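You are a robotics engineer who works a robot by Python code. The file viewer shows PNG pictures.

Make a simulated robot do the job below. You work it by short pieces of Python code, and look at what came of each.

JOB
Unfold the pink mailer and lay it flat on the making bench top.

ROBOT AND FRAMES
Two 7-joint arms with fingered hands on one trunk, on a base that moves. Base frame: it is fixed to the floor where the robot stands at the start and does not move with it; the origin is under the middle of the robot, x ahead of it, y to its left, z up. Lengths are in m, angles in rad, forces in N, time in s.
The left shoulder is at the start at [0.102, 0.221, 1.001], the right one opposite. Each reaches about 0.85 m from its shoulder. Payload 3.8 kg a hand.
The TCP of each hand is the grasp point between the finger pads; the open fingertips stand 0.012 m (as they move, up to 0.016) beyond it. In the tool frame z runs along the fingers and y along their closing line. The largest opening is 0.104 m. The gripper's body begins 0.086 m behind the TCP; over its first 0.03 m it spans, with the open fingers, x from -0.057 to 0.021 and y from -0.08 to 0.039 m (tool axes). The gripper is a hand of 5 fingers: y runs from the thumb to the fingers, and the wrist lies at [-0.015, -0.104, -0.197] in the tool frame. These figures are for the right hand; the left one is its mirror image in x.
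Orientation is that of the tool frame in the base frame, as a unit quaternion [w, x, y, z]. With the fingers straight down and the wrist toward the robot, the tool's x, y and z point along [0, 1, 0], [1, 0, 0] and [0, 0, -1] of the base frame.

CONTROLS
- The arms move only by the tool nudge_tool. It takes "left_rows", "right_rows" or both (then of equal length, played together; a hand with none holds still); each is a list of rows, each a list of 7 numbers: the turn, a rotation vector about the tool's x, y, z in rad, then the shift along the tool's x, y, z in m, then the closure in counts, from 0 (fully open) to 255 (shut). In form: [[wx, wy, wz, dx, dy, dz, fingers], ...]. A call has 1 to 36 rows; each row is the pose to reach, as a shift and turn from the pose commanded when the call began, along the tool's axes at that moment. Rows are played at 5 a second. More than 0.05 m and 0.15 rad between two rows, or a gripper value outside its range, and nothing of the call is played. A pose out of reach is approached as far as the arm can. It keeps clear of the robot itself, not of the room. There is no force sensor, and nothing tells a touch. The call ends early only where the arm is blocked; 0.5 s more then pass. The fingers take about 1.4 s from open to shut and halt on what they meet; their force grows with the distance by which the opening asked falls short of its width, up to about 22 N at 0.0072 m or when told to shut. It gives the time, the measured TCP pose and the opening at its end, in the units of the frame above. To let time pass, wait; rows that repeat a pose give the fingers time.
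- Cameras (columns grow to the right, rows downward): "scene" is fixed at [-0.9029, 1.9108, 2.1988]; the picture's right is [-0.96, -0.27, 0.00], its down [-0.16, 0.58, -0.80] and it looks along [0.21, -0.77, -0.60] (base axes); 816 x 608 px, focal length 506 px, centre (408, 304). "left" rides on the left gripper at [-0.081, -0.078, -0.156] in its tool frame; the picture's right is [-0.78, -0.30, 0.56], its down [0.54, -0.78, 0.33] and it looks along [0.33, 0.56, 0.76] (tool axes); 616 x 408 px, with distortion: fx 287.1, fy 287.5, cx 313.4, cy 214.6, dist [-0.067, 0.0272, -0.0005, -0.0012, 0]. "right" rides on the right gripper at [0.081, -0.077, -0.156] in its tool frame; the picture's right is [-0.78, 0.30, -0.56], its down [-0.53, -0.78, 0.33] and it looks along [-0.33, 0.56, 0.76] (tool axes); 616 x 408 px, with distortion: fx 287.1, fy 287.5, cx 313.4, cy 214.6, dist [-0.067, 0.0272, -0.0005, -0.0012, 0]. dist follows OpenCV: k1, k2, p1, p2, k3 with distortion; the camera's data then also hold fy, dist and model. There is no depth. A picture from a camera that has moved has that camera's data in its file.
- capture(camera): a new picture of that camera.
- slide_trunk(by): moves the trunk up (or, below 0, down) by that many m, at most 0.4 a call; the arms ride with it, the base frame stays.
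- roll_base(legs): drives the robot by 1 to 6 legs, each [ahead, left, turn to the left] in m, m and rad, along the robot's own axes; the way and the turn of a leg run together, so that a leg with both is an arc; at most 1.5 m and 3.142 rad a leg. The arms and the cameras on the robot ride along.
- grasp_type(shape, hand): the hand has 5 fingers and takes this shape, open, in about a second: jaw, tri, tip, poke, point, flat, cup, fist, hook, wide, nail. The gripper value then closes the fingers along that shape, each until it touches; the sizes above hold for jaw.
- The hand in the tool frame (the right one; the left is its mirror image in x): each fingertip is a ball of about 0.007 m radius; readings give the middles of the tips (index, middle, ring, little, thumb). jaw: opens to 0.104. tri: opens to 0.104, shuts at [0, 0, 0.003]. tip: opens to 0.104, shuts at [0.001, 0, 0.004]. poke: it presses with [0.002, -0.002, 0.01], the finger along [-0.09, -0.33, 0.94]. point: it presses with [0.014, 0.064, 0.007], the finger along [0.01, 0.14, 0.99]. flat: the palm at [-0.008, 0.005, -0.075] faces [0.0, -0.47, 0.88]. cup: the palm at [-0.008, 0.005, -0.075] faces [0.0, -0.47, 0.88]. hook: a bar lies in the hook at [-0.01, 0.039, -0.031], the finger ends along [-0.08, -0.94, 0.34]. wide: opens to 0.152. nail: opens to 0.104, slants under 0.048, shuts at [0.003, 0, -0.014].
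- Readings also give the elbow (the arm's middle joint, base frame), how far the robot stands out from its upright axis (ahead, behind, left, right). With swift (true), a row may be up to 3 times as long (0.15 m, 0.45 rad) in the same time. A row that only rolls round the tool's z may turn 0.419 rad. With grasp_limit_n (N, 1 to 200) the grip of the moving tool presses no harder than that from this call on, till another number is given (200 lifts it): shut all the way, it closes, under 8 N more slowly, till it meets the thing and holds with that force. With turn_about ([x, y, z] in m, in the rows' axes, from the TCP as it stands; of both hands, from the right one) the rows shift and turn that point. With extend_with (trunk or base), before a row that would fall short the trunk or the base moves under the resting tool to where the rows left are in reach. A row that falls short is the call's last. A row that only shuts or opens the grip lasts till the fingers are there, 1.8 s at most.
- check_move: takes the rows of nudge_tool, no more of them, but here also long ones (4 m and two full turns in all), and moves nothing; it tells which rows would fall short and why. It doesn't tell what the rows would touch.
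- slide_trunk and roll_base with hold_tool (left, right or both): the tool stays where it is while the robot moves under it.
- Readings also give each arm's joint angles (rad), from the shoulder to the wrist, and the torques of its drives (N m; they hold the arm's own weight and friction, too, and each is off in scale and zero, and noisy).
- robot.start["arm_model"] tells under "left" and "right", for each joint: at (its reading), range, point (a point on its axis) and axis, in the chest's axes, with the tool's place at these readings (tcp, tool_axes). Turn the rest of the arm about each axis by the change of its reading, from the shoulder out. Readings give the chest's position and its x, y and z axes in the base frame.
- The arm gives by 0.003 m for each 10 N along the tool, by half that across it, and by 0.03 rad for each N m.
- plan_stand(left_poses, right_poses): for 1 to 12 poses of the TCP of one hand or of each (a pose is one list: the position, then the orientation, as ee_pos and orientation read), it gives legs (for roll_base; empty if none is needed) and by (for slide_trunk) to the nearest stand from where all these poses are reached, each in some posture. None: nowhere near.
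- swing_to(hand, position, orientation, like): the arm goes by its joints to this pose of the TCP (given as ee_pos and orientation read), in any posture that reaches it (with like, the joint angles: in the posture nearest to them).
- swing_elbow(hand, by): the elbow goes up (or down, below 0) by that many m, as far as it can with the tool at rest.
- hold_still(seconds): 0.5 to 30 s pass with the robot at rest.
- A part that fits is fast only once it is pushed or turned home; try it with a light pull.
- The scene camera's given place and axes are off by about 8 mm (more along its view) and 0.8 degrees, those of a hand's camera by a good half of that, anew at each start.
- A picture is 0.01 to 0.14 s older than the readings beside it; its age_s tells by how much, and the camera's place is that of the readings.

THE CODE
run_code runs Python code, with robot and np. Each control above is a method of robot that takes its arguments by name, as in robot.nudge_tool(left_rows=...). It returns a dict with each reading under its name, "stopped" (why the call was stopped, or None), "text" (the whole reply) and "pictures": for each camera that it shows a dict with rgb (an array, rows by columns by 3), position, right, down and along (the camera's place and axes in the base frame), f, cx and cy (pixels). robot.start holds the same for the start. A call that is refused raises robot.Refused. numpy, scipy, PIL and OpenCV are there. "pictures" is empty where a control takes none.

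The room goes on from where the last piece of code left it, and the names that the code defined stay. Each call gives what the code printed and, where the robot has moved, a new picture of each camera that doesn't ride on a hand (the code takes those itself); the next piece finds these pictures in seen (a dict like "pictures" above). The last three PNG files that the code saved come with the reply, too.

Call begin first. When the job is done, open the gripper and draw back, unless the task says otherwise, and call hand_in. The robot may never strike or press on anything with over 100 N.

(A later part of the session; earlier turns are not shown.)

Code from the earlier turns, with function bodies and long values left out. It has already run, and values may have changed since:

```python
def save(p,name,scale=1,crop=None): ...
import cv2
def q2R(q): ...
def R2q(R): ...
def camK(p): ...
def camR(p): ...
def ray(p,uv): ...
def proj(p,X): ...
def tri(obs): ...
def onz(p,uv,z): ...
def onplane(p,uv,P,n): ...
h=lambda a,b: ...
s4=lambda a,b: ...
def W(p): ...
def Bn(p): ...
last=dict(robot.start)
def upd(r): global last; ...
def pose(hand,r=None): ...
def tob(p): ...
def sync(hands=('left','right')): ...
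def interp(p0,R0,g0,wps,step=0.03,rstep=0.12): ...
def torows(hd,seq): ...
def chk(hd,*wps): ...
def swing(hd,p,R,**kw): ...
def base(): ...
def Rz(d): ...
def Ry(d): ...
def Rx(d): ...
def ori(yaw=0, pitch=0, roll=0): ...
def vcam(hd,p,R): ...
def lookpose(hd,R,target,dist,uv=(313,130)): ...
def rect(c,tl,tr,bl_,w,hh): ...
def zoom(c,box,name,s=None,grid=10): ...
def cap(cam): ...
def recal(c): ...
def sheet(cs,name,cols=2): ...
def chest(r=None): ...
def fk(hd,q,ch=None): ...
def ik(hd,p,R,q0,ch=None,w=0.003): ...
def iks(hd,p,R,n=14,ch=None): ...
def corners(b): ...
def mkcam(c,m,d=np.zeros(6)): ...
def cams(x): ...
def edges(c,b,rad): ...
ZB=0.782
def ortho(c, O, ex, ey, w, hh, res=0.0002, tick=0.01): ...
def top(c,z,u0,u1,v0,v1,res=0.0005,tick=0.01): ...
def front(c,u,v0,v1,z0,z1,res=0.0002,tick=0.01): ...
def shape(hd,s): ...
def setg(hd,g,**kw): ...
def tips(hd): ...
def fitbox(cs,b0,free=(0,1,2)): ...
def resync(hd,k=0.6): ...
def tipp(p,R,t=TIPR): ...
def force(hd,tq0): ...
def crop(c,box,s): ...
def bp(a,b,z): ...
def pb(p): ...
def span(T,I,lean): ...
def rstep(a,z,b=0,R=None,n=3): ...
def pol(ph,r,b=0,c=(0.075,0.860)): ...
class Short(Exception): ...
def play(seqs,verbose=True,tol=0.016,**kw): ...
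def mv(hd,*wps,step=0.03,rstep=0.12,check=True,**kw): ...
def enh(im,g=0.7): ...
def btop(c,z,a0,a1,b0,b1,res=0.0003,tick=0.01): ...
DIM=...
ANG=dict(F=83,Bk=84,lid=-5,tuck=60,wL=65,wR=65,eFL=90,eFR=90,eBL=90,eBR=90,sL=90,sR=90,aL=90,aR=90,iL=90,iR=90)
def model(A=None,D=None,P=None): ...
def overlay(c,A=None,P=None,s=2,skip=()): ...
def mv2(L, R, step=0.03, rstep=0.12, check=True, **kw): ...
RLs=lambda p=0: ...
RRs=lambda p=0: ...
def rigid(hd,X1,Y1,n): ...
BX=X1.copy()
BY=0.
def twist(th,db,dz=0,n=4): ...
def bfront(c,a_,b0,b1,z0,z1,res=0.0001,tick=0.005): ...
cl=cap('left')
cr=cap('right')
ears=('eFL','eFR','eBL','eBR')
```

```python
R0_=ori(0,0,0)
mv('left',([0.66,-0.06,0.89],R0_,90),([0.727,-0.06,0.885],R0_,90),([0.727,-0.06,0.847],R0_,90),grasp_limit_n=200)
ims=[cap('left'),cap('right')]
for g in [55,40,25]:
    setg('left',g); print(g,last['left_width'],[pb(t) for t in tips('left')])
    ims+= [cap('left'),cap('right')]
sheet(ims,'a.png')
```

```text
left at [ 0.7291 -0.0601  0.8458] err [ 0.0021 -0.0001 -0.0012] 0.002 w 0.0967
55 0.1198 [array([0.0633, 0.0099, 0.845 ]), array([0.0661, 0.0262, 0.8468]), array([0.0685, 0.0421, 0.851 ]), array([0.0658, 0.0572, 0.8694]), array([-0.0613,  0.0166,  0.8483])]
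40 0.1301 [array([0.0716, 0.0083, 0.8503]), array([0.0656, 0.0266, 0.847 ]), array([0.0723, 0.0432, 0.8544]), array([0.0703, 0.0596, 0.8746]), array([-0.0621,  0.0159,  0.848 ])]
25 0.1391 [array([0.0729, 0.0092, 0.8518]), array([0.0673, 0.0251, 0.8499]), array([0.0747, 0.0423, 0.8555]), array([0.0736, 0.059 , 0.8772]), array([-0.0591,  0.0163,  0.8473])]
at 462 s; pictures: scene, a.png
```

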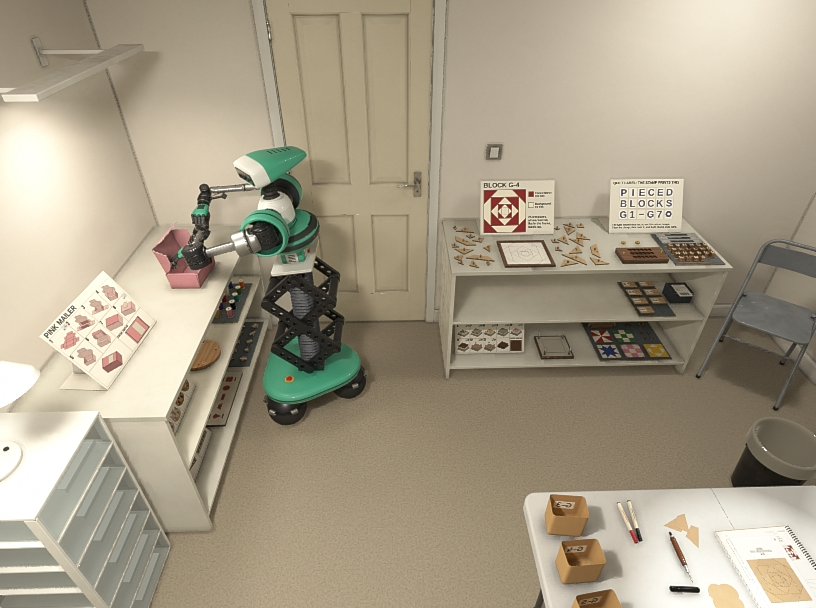

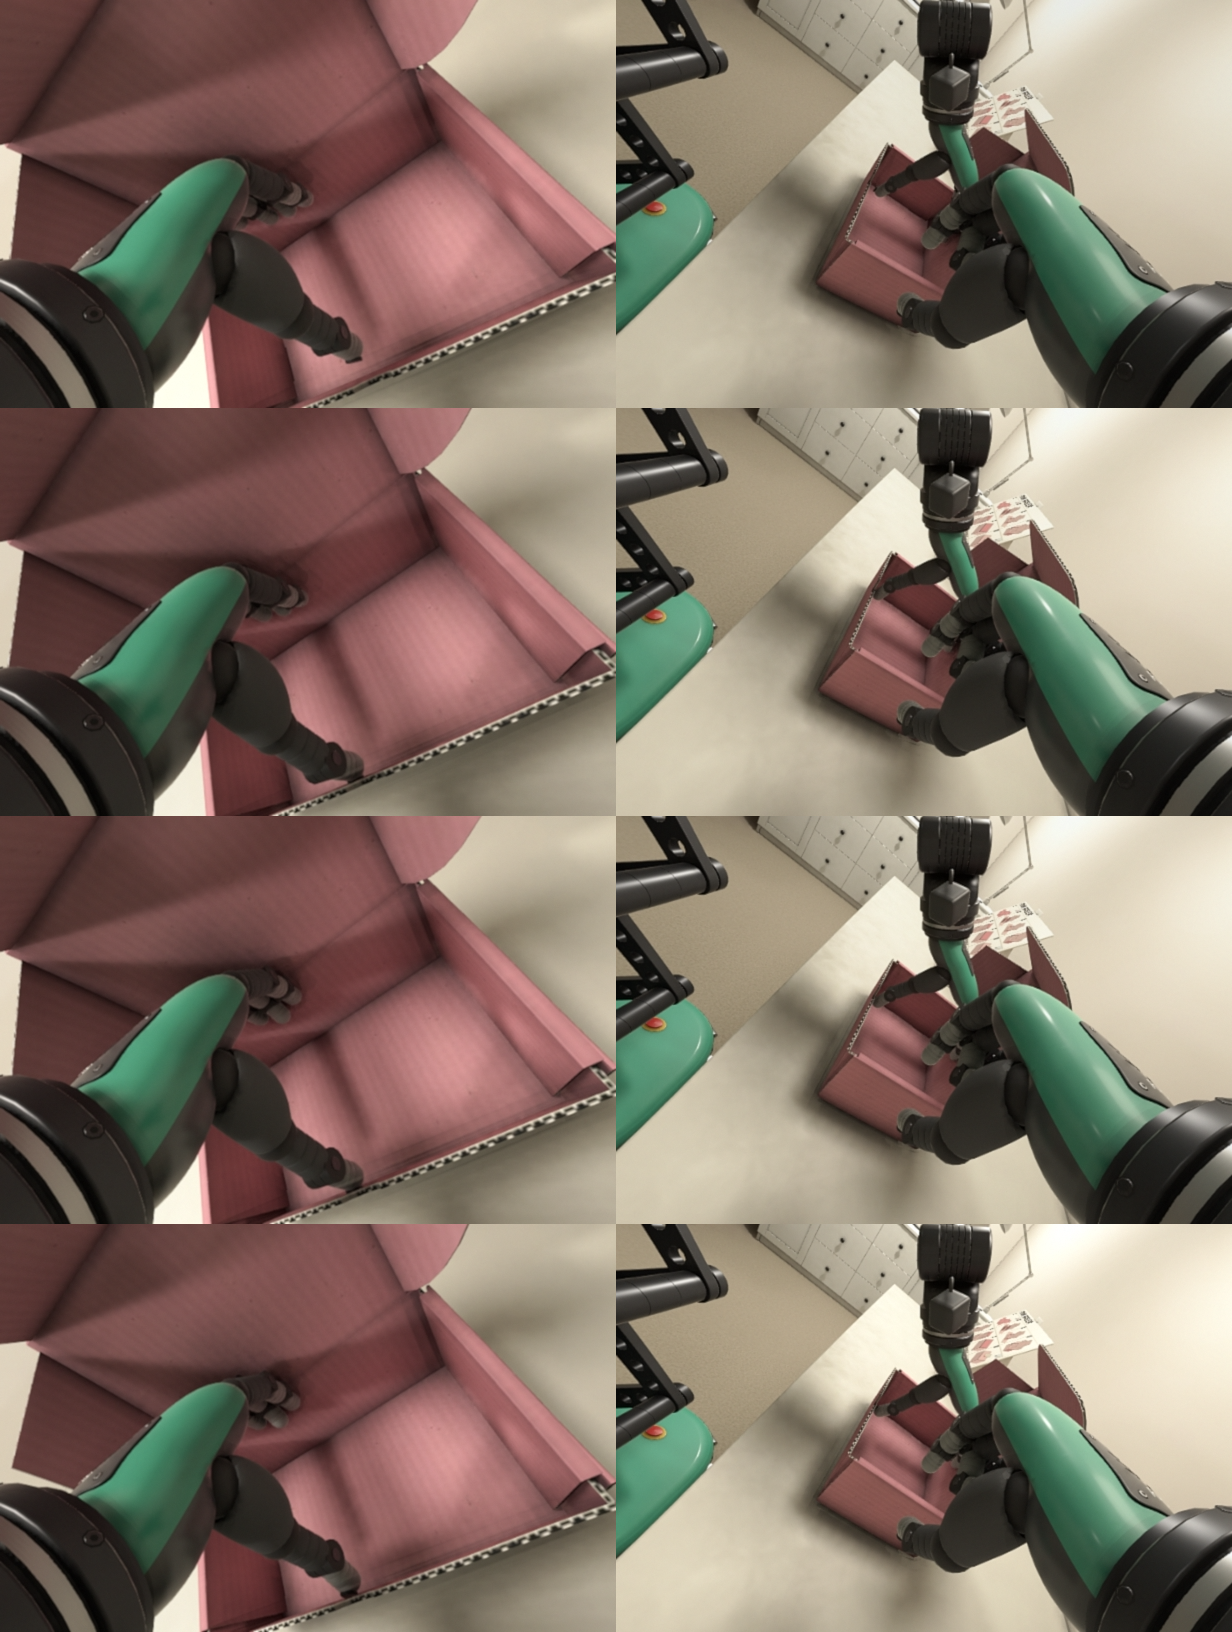

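```python
sheet([crop(ims[0],(400,50,616,310),4),crop(ims[6],(400,50,616,310),4)],'a.png')
sheet([crop(ims[0],(190,290,330,408),5),crop(ims[6],(190,290,330,408),5),crop(ims[1],(200,130,340,248),5),crop(ims[7],(200,130,340,248),5)],'b.png')
```

```text
at 462 s; pictures: a.png, b.png
```

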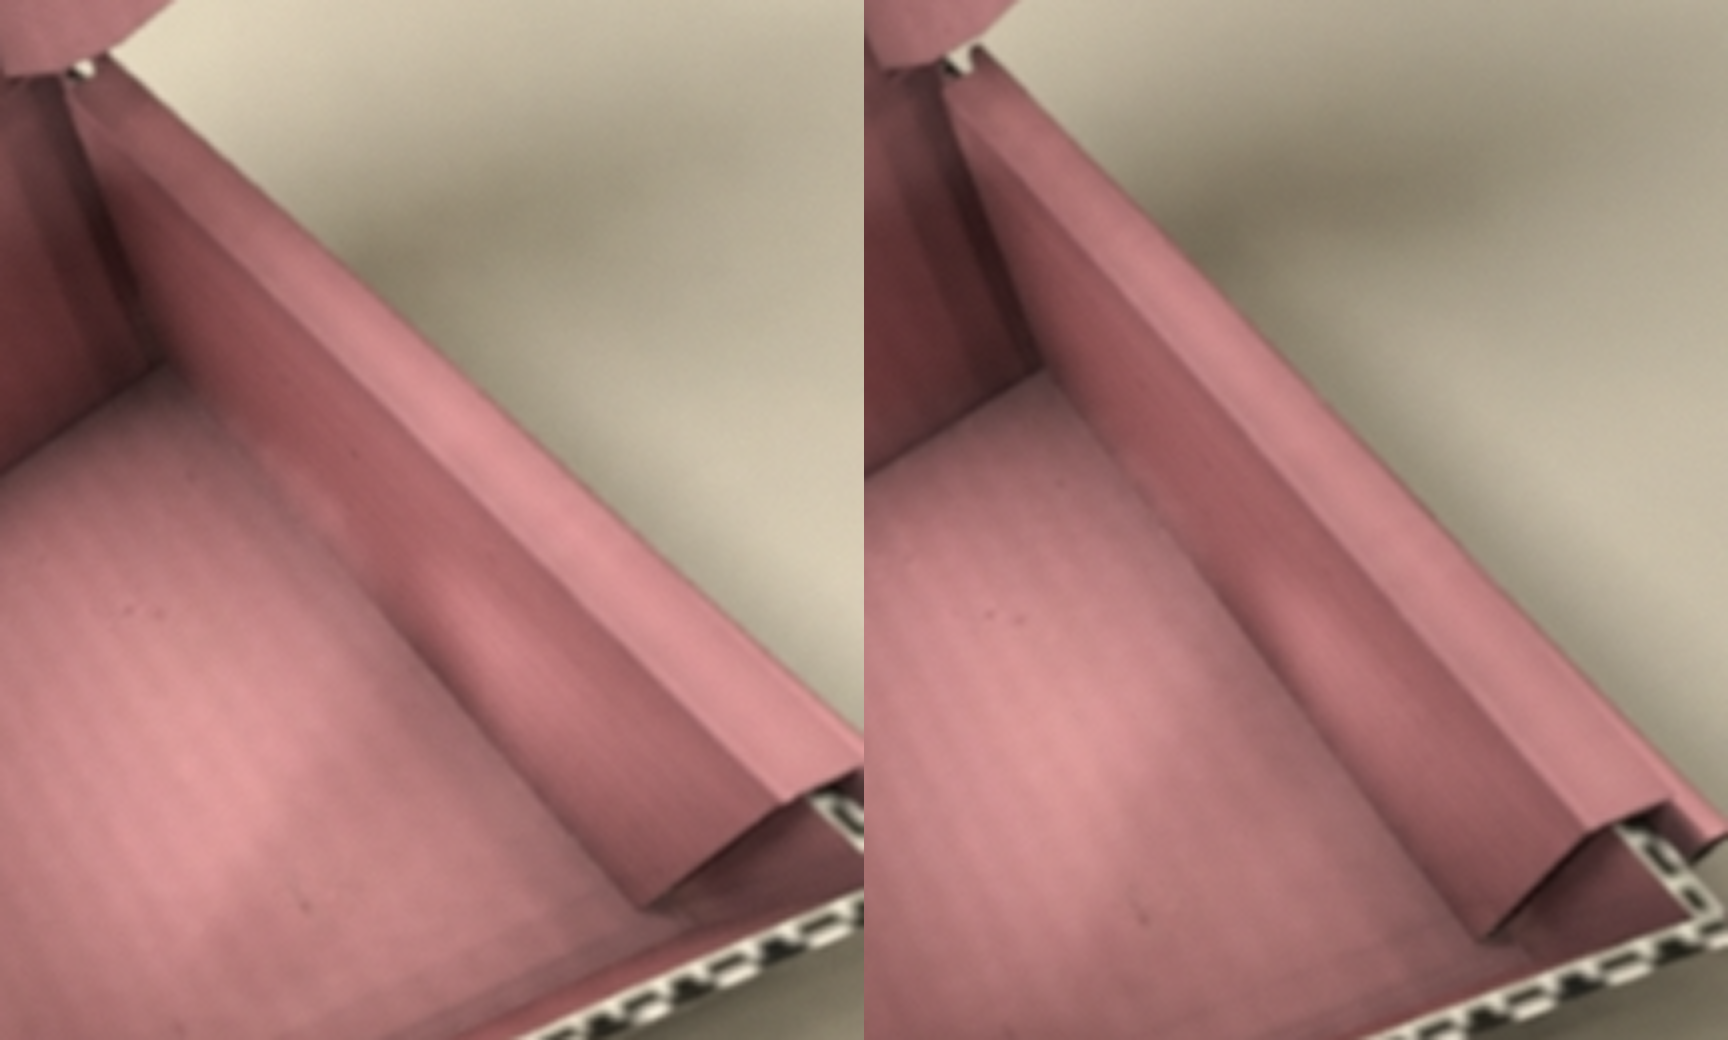

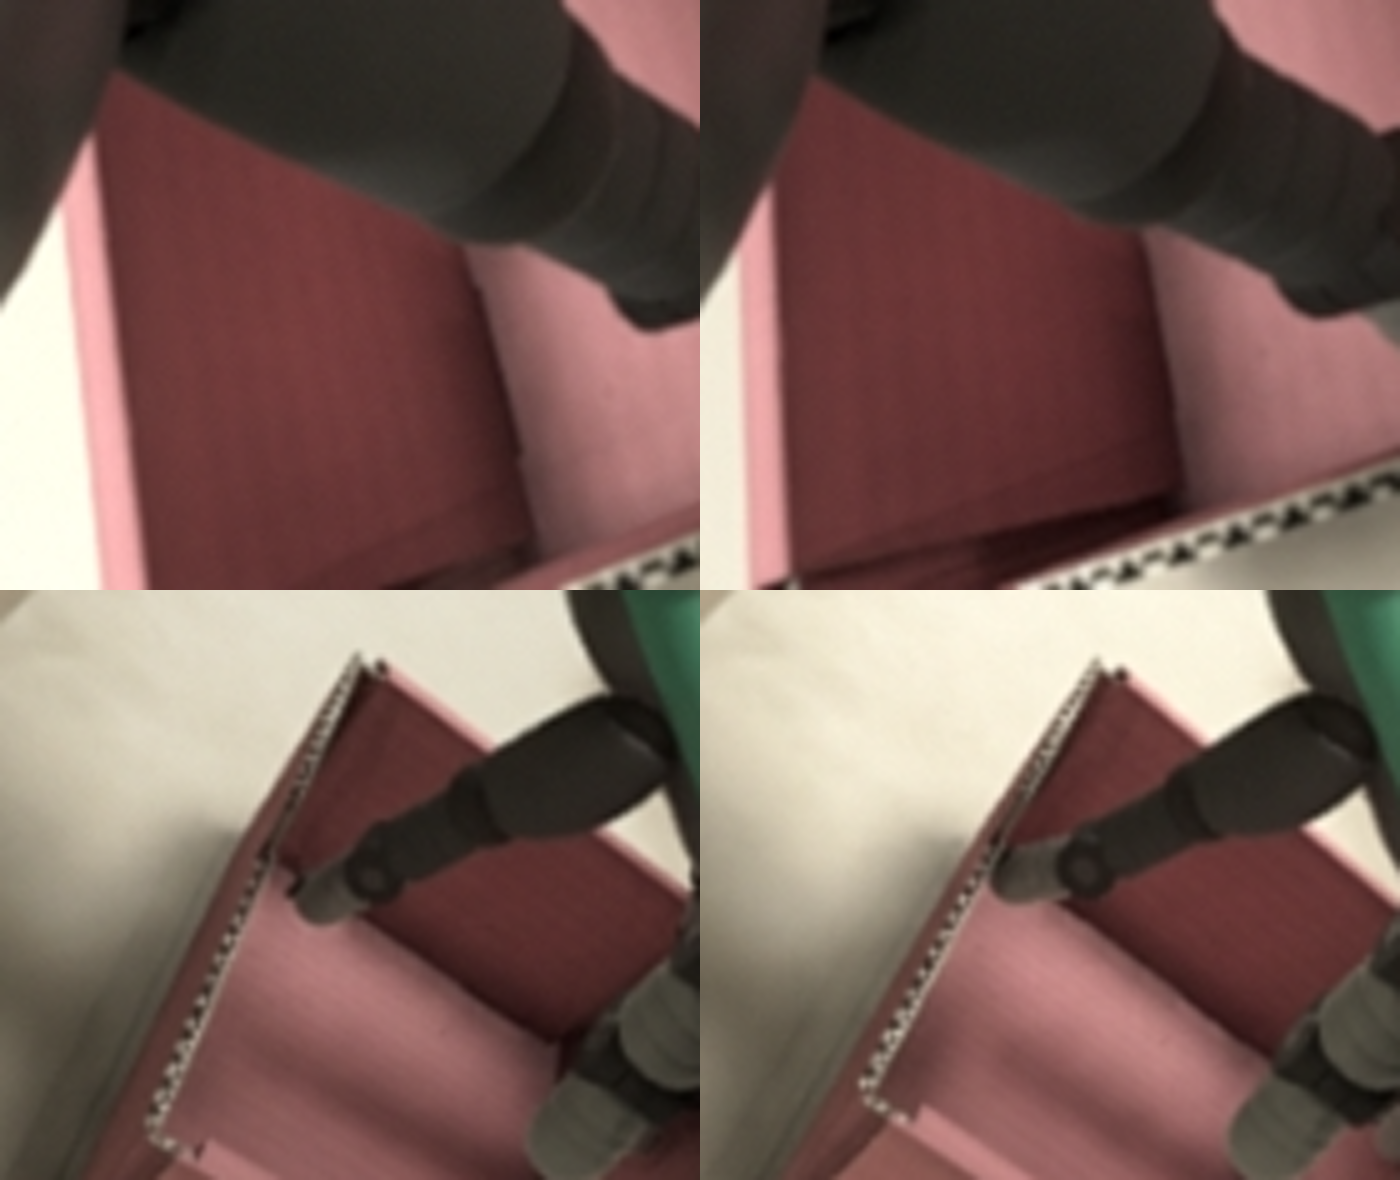

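```python
def px(x,y,x0=400,y0=50,s=4): return (x0+(x+0.5)/s-0.5,y0+(y+0.5)/s-0.5)
A_=dict(s1=(128,610),s2=(160,613),s3=(305,905),s4=(190,477),foot=(648,908),footb=(165,360))
B_=dict(s1=(126,617),s2=(156,620),s3=(279,917),s4=(198,483),foot=(619,940),footb=(180,370))
zf=ZB+0.0025
PA={k:onz(ims[0],px(*v),zf) for k,v in A_.items()}; PB={k:onz(ims[6],px(*v),zf) for k,v in B_.items()}
for k in PA: print(k,pb(PA[k]),pb(PB[k]))
def fit2(a,b):
    a=np.array(a)[:,:2];b=np.array(b)[:,:2];ca,cb=a.mean(0),b.mean(0);H=(a-ca).T@(b-cb);th=np.arctan2(H[0,1]-H[1,0],H[0,0]+H[1,1]);Rm=np.array([[np.cos(th),-np.sin(th)],[np.sin(th),np.cos(th)]]);return Rm,cb-Rm@ca,np.degrees(th)
ks=['s1','s2','s3','s4'];Rm,t,th=fit2([PA[k] for k in ks],[PB[k] for k in ks]);print(th)
for k in PA: print(k,((PB[k][:2]-(Rm@PA[k][:2]+t))*1000).round(1))
print(pb(ims[0]['position']),pb(ims[6]['position']))
for nm,a,b in [('rim in',(788,806),(724,832)),('rim out',(850,768),(803,797)),('rimb in',(70,95),(82,88))]:
    pa=onz(ims[0],px(*a),0.8625);pb_=onz(ims[6],px(*b),0.8625);print(nm,pb(pa),pb(pb_),((pb_[:2]-(Rm@pa[:2]+t))*1000).round(1))
```

```text
s1 [ 0.0252 -0.0687  0.7845] [ 0.0242 -0.0675  0.7845]
s2 [ 0.0211 -0.0732  0.7845] [ 0.0204 -0.0717  0.7845]
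s3 [-0.0381 -0.0655  0.7845] [-0.038  -0.0608  0.7845]
s4 [ 0.0426 -0.0927  0.7845] [ 0.0406 -0.093   0.7845]
foot [-0.06   -0.1056  0.7845] [-0.0624 -0.0997  0.7845]
footb [ 0.069  -0.1031  0.7845] [ 0.0651 -0.104   0.7845]
-3.4884482820051836
s1 [-0.4  0.2]
s2 [0.1 0.2]
s3 [ 0.3 -0.1]
s4 [ 0.1 -0.3]
foot [ 0.2 -0.4]
footb [-1.2  0.8]
[-0.0775 -0.0663  1.0026] [-0.0779 -0.0661  1.003 ]
rim in [-0.0634 -0.106   0.8625] [-0.0633 -0.1006  0.8625] [ 2.7 -1.1]
rim out [-0.0627 -0.1117  0.8625] [-0.0634 -0.1073  0.8625] [ 2.2 -2.1]
rimb in [ 0.0674 -0.1047  0.8625] [ 0.0673 -0.1066  0.8625] [ 2.8 -0.3]
at 462 s; pictures: none, as the robot has not moved
```

```python
setg('left',0); print(last['left_width'],[pb(t) for t in tips('left')],np.round(last['left_fingertips'],4))
c=cap('left'); c2=cap('right')
sheet([crop(ims[6],(400,50,616,310),4),crop(c,(400,50,616,310),4)],'a.png')
sheet([crop(ims[0],(190,290,330,408),5),crop(c,(190,290,330,408),5),crop(ims[1],(200,130,340,248),5),crop(c2,(200,130,340,248),5)],'b.png')
```

```text
0.1478 [array([0.0843, 0.0073, 0.8593]), array([0.0837, 0.0243, 0.8594]), array([0.0861, 0.0415, 0.8636]), array([0.0778, 0.06  , 0.8825]), array([-0.051 ,  0.012 ,  0.8443])] [[-0.0075  0.0825 -0.013 ]
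 [ 0.0095  0.0819 -0.0131]
 [ 0.0267  0.0843 -0.0173]
 [ 0.0452  0.076  -0.0363]
 [-0.0028 -0.0528  0.0018]]
at 465 s; pictures: scene, a.png, b.png
```

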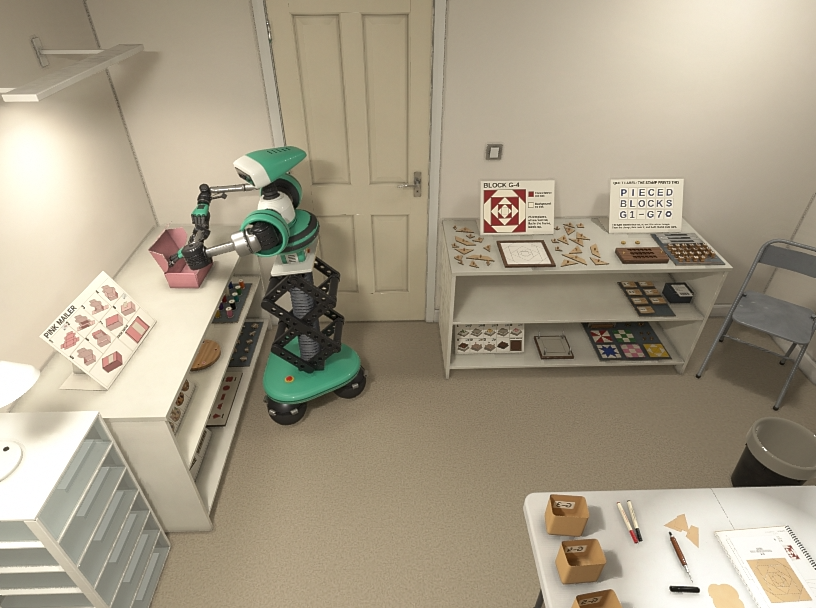

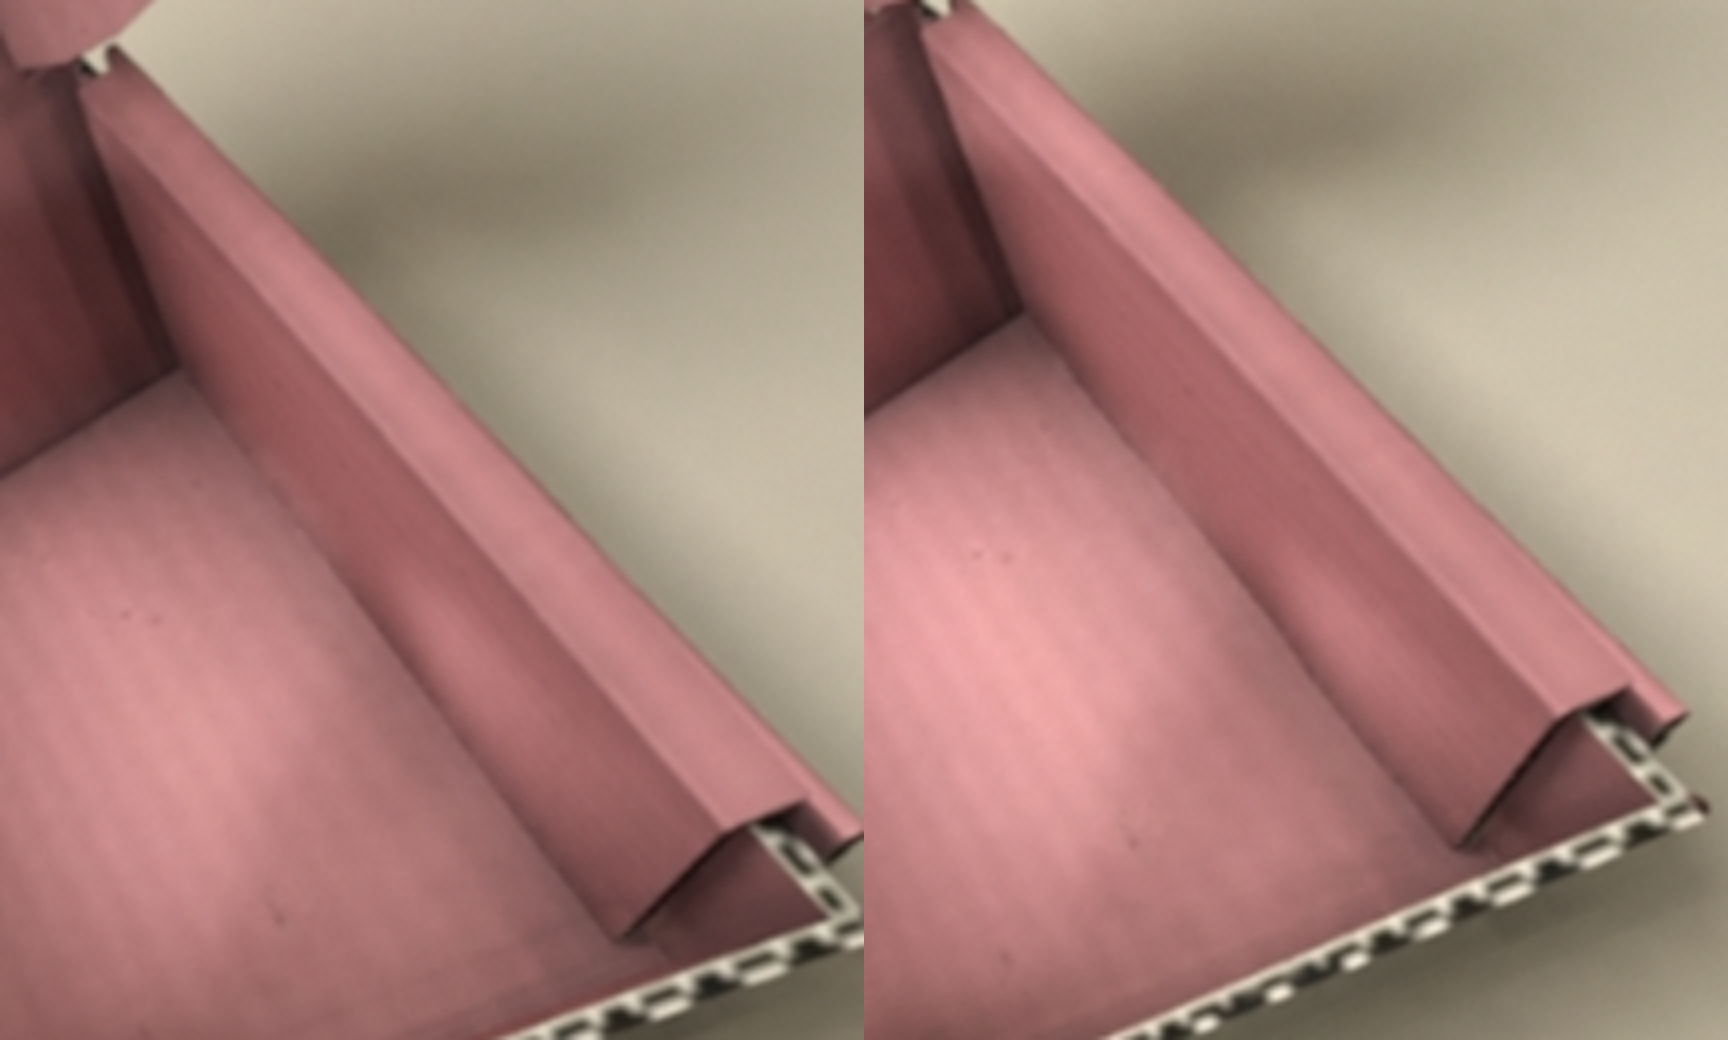

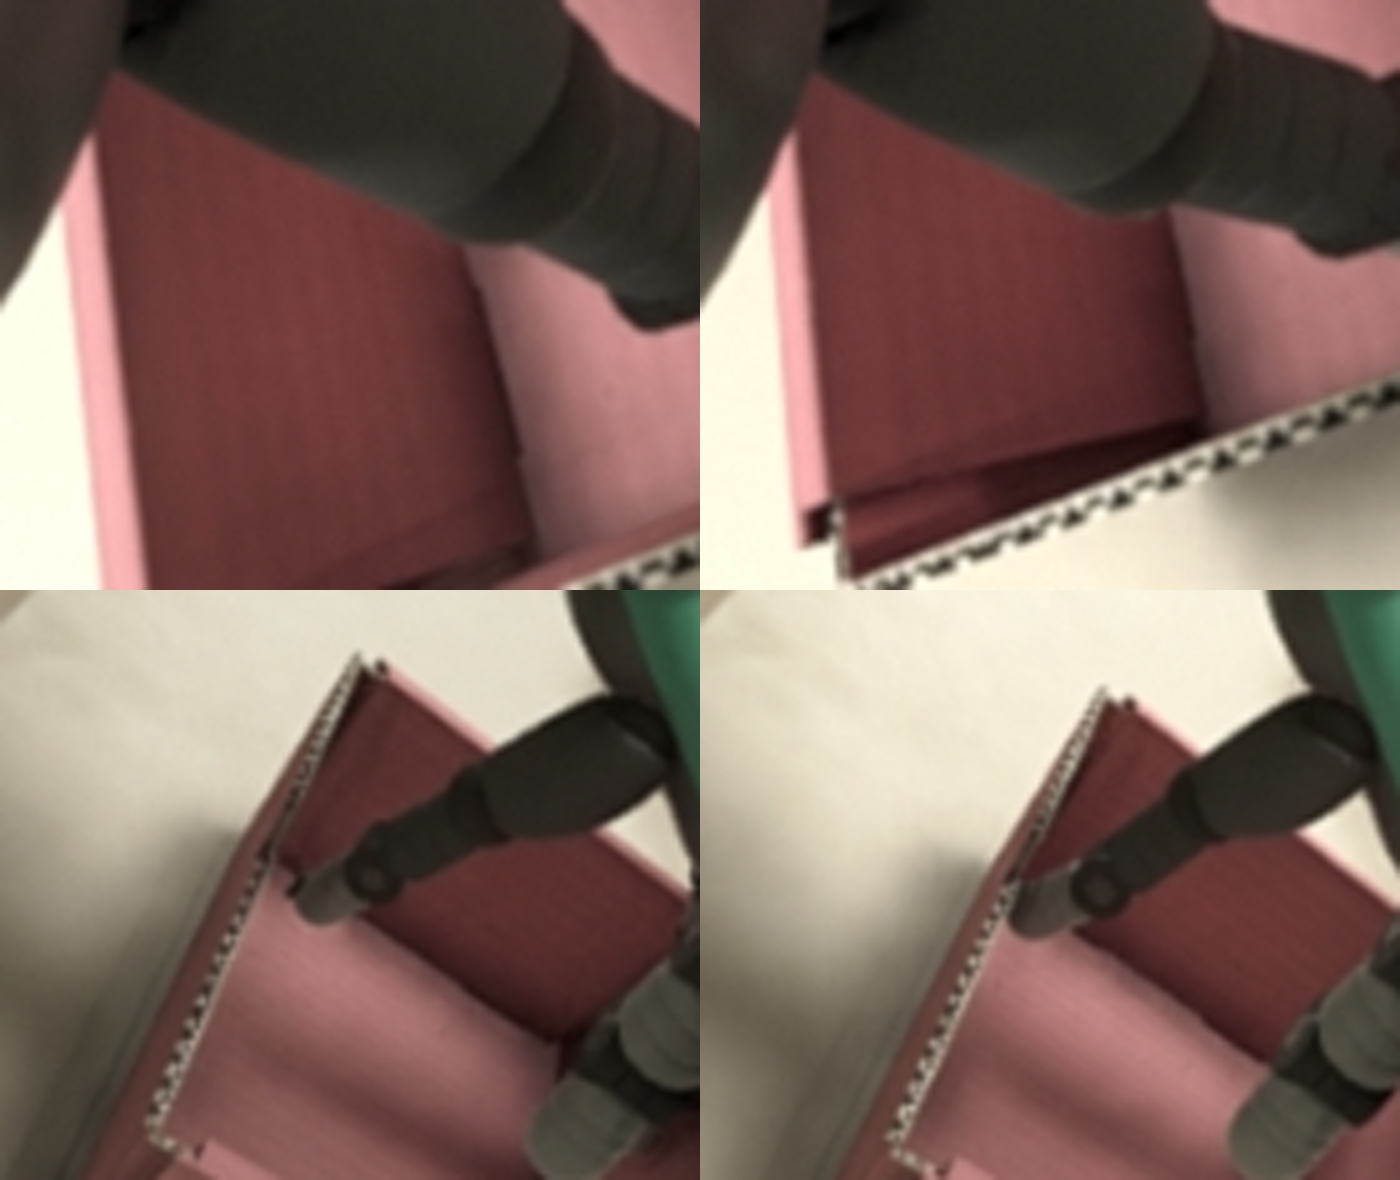

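```python
setg('left',90)
cs=cap('scene')
save(crop(cs,(520,480,816,608),5),'a.png'); save(crop(cs,(150,260,290,490),5),'b.png'); save(crop(cs,(435,190,735,370),5),'c.png')
```

```text
at 466 s; pictures: scene, a.png, b.png, c.png
```

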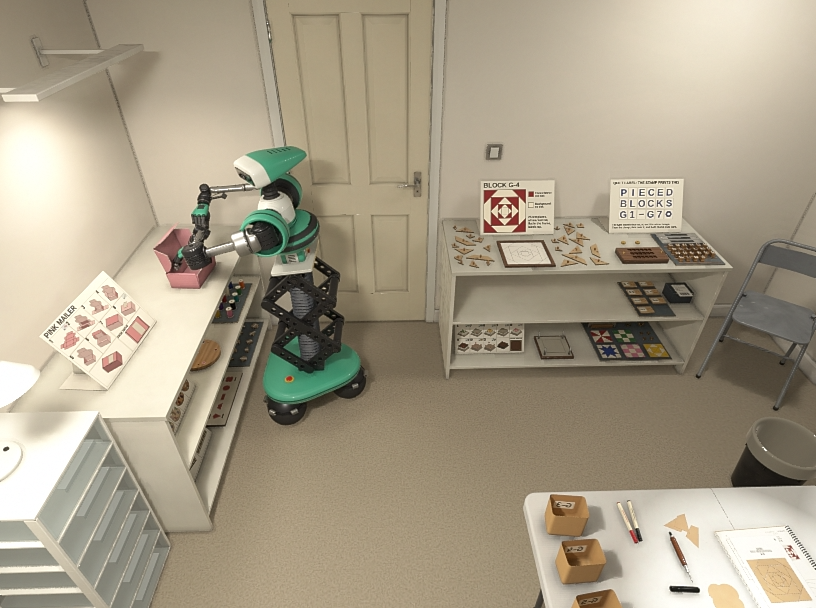

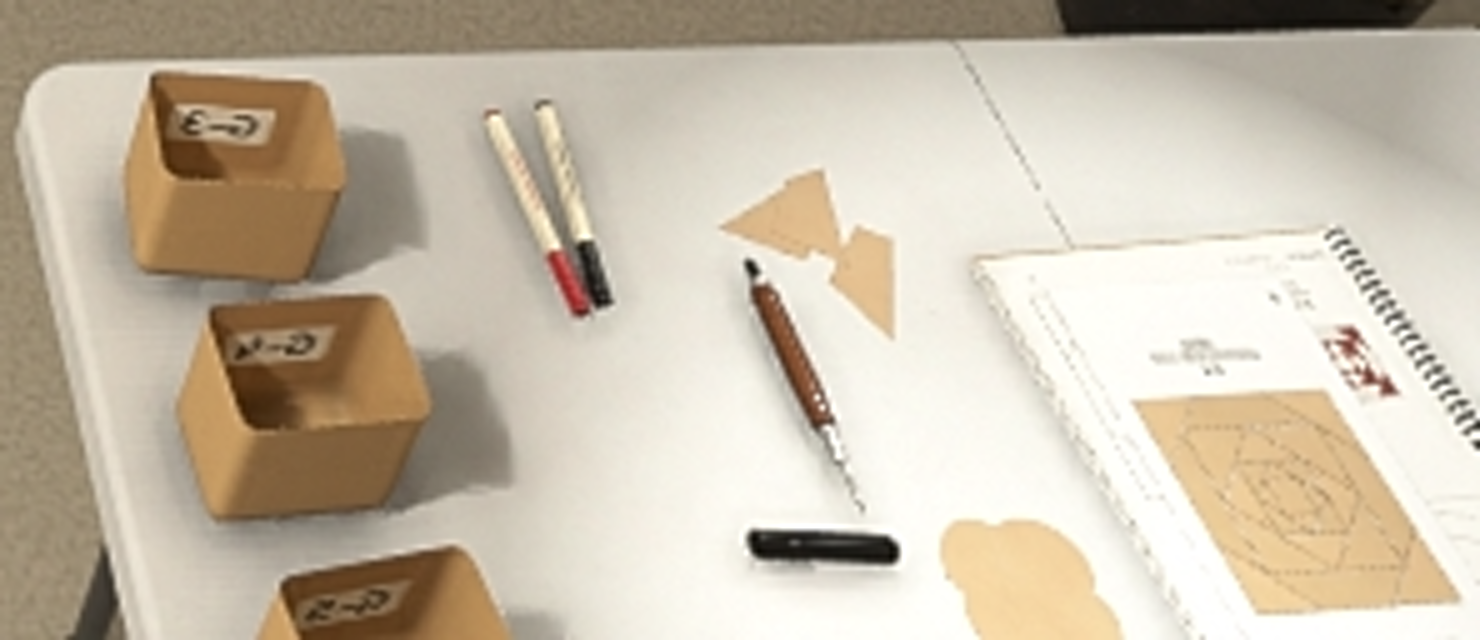

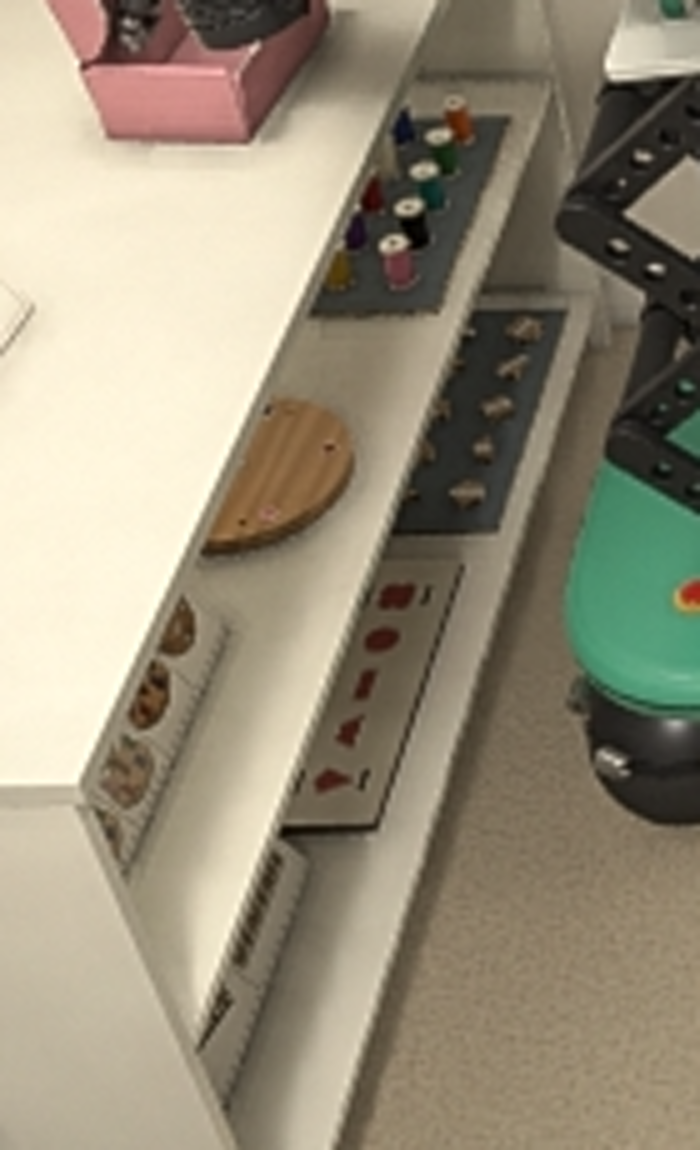

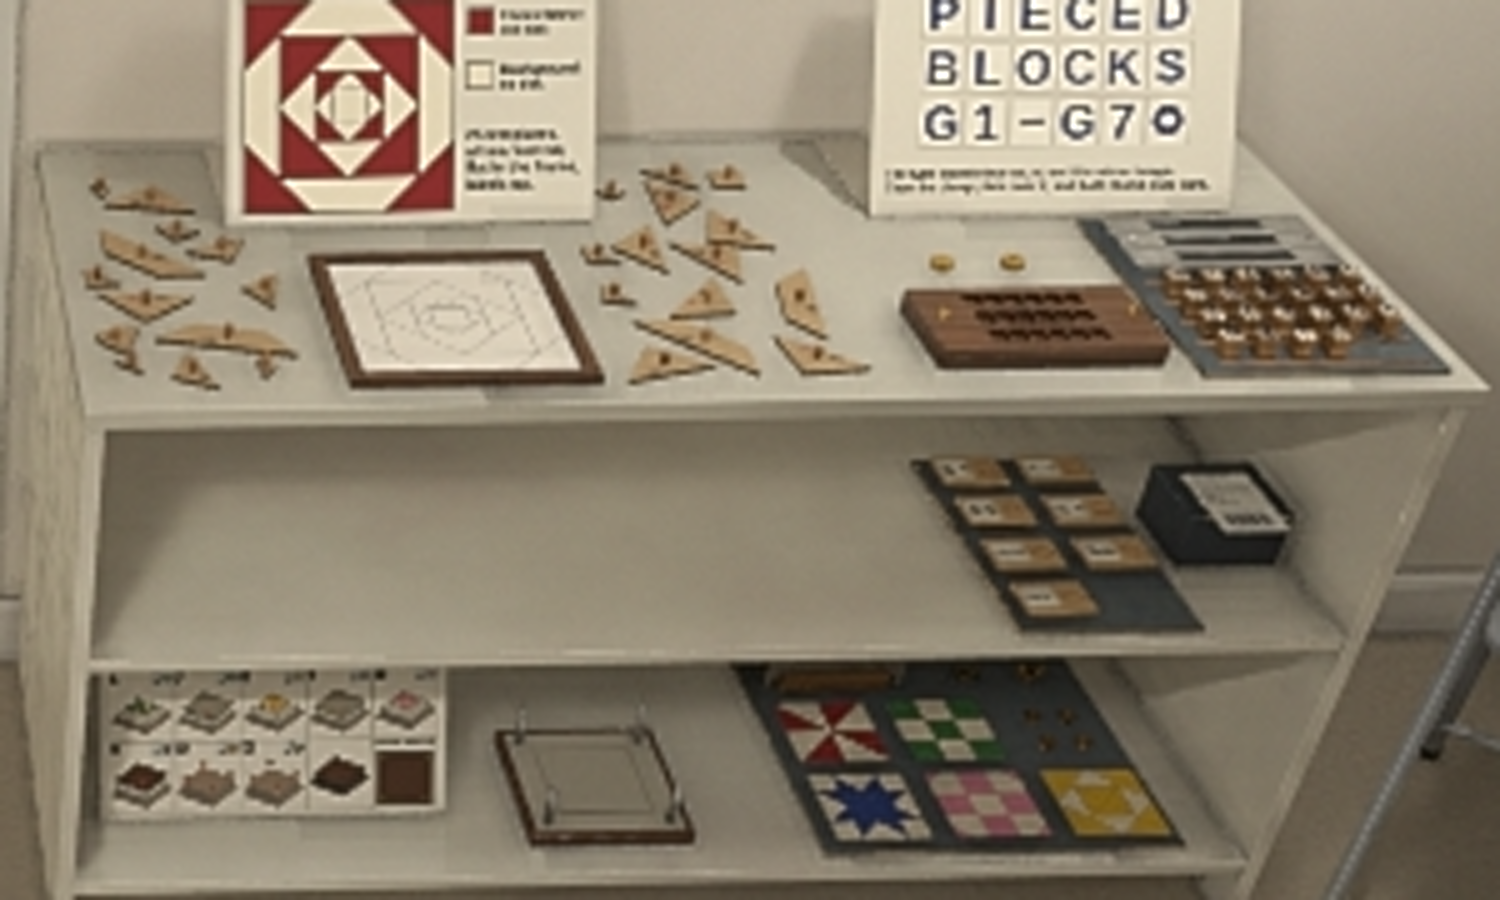

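```python
mv('left',([0.725,-0.06,0.89],R0_,110),([0.64,-0.05,0.90],R0_,110),([0.62,0.02,0.95],R0_,110))
shape('right','point')
print(np.round(last['right_fingertips'],4))
c=cap('left'); print(c['position'],c['along'],c['right'],c['down']); print(pose('right'),tips('right'))
save(c,'a.png',2)
```

```text
left at [0.6193 0.0199 0.9485] err [-0.0007 -0.0001 -0.0015] 0.008 w 0.0869
[[ 0.014   0.0645 -0.002 ]
 [-0.0098 -0.0083 -0.0516]
 [-0.025  -0.0096 -0.0591]
 [-0.0377 -0.0098 -0.0622]
 [ 0.0181  0.0347 -0.0269]]
[ 0.5402 -0.0601  1.1058] [ 0.5541  0.3336 -0.7626] [-0.3002 -0.7744 -0.5568] [-0.7765  0.5375 -0.329 ]
(array([ 0.69  , -0.2488,  0.9394]), array([[-1.    , -0.0016, -0.0004],
       [-0.0016,  0.9283,  0.3717],
       [-0.0002,  0.3717, -0.9283]])) [[ 0.6759 -0.1897  0.9652]
 [ 0.6998 -0.2756  0.9842]
 [ 0.715  -0.2796  0.9907]
 [ 0.7277 -0.2809  0.9935]
 [ 0.6718 -0.2266  0.9773]]
at 470 s; pictures: scene, a.png
```

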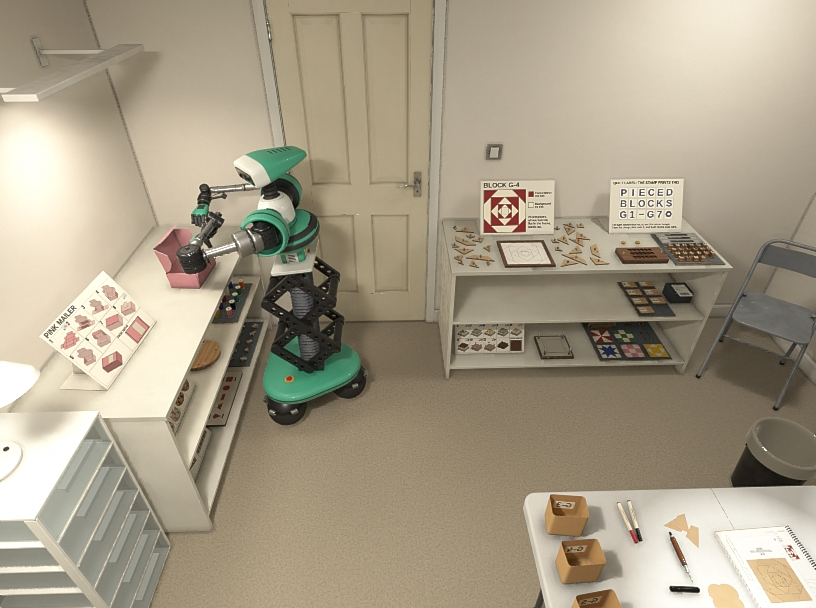

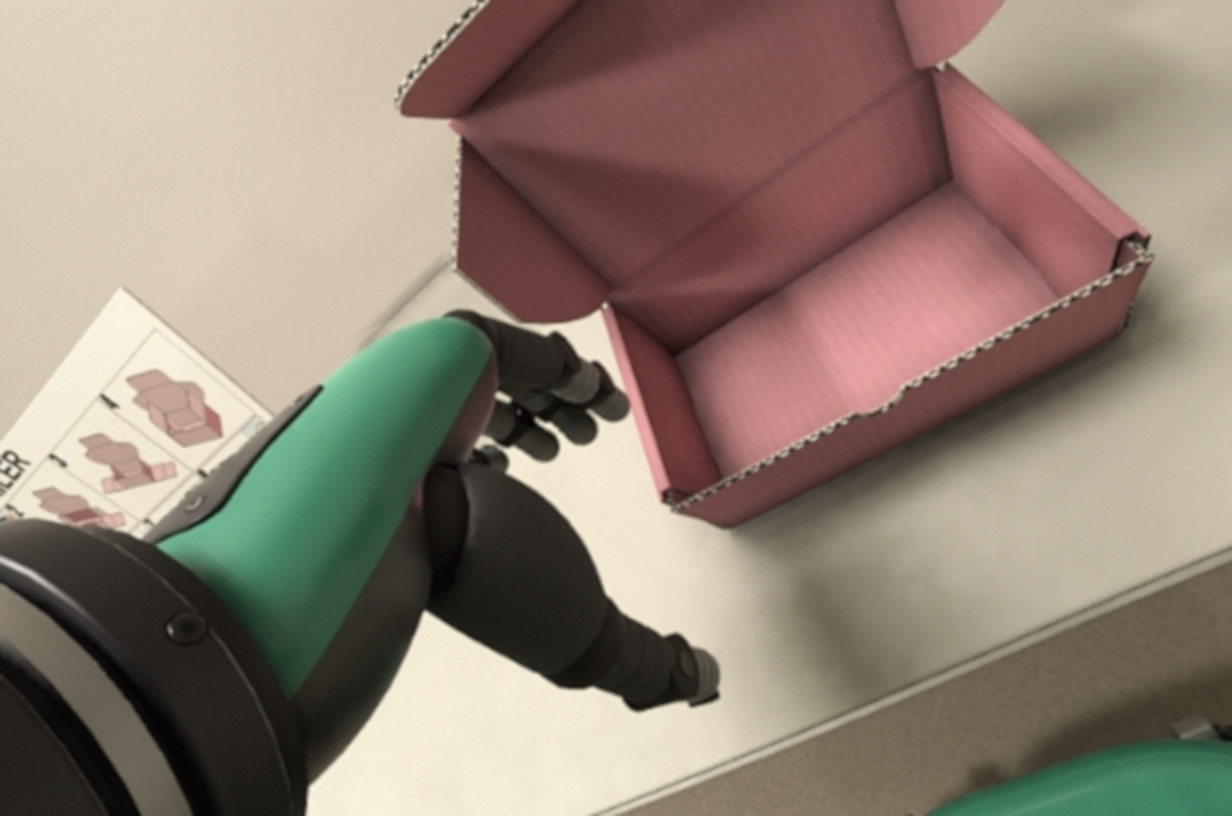

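```python
mv('left',([0.62,0.02,1.0],R0_,110))
c=cap('left'); cp=c['position']
def aim(R,d,dist=0.085):
    d=np.array(d,float); d/=np.linalg.norm(d); return tipp(cp+dist*d,R)
Ra=ori(90,55,0)
mv('right',([0.63,-0.25,1.0],RRs(35),0),(aim(Ra,(0.35,-0.15,-0.92))+[0,-0.04,0],Ra,0),(aim(Ra,(0.35,-0.15,-0.92)),Ra,0))
c1=cap('left'); t1=tips('right')[0]; P1=pose('right')
print(last['right_joint angles'])
uv=proj(c1,t1[None])[0].astype(int); print(uv)
save(crop(c1,(max(uv[0]-70,0),max(uv[1]-90,0),uv[0]+130,uv[1]+60),6),'a.png')
```

```text
left at [0.6202 0.021  1.0002] err [0.0002 0.001  0.0002] 0.005 w 0.0869
right at [ 0.5841 -0.1087  1.0251] err [ 0.0008 -0.001  -0.0009] 0.005 w 0.0959
[0.243, 1.121, -0.272, 2.016, 2.679, -1.052, -1.501]
[489 191]
at 473 s; pictures: scene, a.png
```

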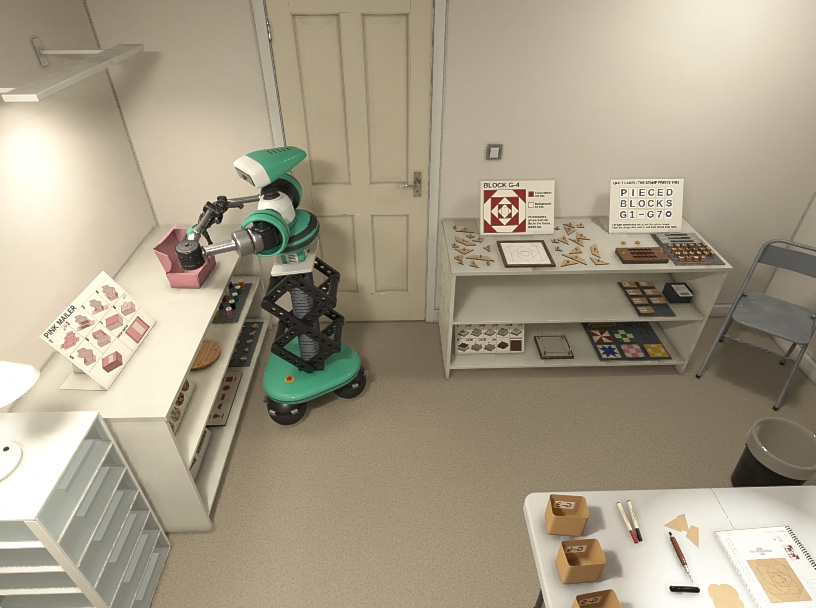

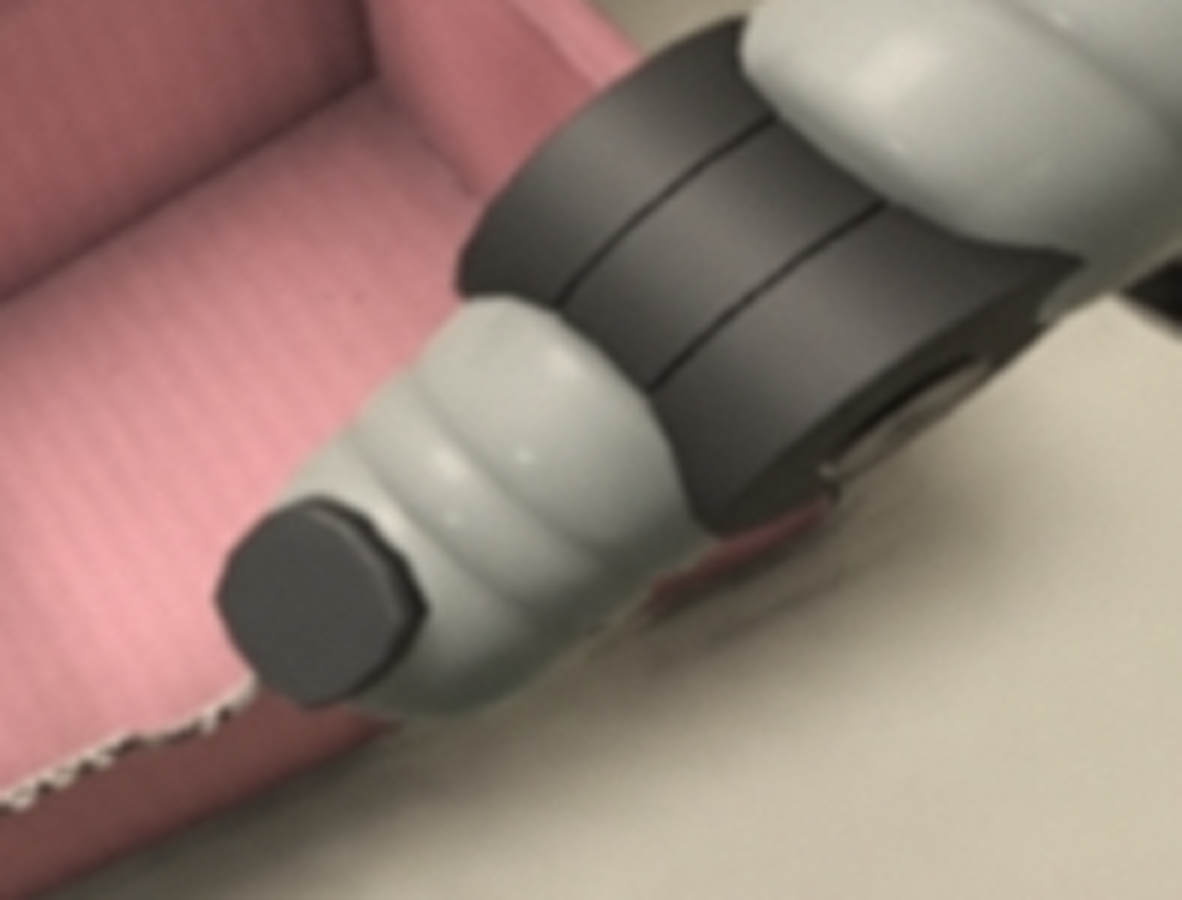

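```python
Rb=ori(90,70,0)@Rz(62)
mv('right',(aim(Ra,(0.35,-0.15,-0.92))+[0,-0.04,-0.01],Ra,0),(aim(Rb,(0.35,-0.15,-0.92))+[0,-0.04,-0.01],Rb,0),(aim(Rb,(0.35,-0.15,-0.92)),Rb,0))
c2=cap('left'); t2=tips('right')[0]; P2=pose('right')
print(last['right_joint angles'], P2[1].T@((c2['position']-t2)/np.linalg.norm(c2['position']-t2)),np.linalg.norm(c2['position']-t2))
def marks(c,t,R,s=6):
    uv=proj(c,t[None])[0].astype(int); x0,y0=max(uv[0]-70,0),max(uv[1]-90,0)
    im=crop(c,(x0,y0,uv[0]+130,uv[1]+60),s).copy()
    for ax,col in zip(np.eye(3),[(255,0,0),(0,255,0),(0,0,255)]):
        pts=np.array([t+R@ax*k*0.001 for k in range(-10,11)]); q=(proj(c,pts)-[x0,y0]+0.5)*s
        for k,qq in enumerate(q): cv2.circle(im,tuple(int(x) for x in qq),4 if k%5==0 else 2,col,-1)
    return im
save(marks(c2,t2,P2[1]),'a.png'); save(marks(c1,t1,P1[1]),'b.png')
```

```text
Traceback (most recent call last):
  File "code96", line 3, in <module>
    mv('right',(aim(Ra,(0.35,-0.15,-0.92))+[0,-0.04,-0.01],Ra,0),(aim(Rb,(0.35,-0.15,-0.92))+[0,-0.04,-0.01],Rb,0),(aim(Rb,(0.35,-0.15,-0.92)),Rb,0))
    ~~^^^^^^^^^^^^^^^^^^^^^^^^^^^^^^^^^^^^^^^^^^^^^^^^^^^^^^^^^^^^^^^^^^^^^^^^^^^^^^^^^^^^^^^^^^^^^^^^^^^^^^^^^^^^^^^^^^^^^^^^^^^^^^^^^^^^^^^^^^^^^^^
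  File "code59", line 11, in mv
    if 'every row' not in t: raise Short('CHECK: '+t)
                             ^^^^^^^^^^^^^^^^^^^^^^^^
Short: CHECK: right hand would fall short: row 13, 14 (row 13: joint 4 at its end (1 is at the shoulder); short by 0.011 m and 0.0 rad; the last pose is in reach with the trunk moved by 0.05 m; with extend_with the robot looks for a place from which the rows are in reach)
right fingertips at the last pose, as now bent (base frame): [[0.564, 0.103, 1.078], [0.538, 0.02, 1.046], [0.545, 0.011, 1.034], [0.554, 0.006, 1.026], [0.544, 0.067, 1.076]]
at 473 s; pictures: scene
```

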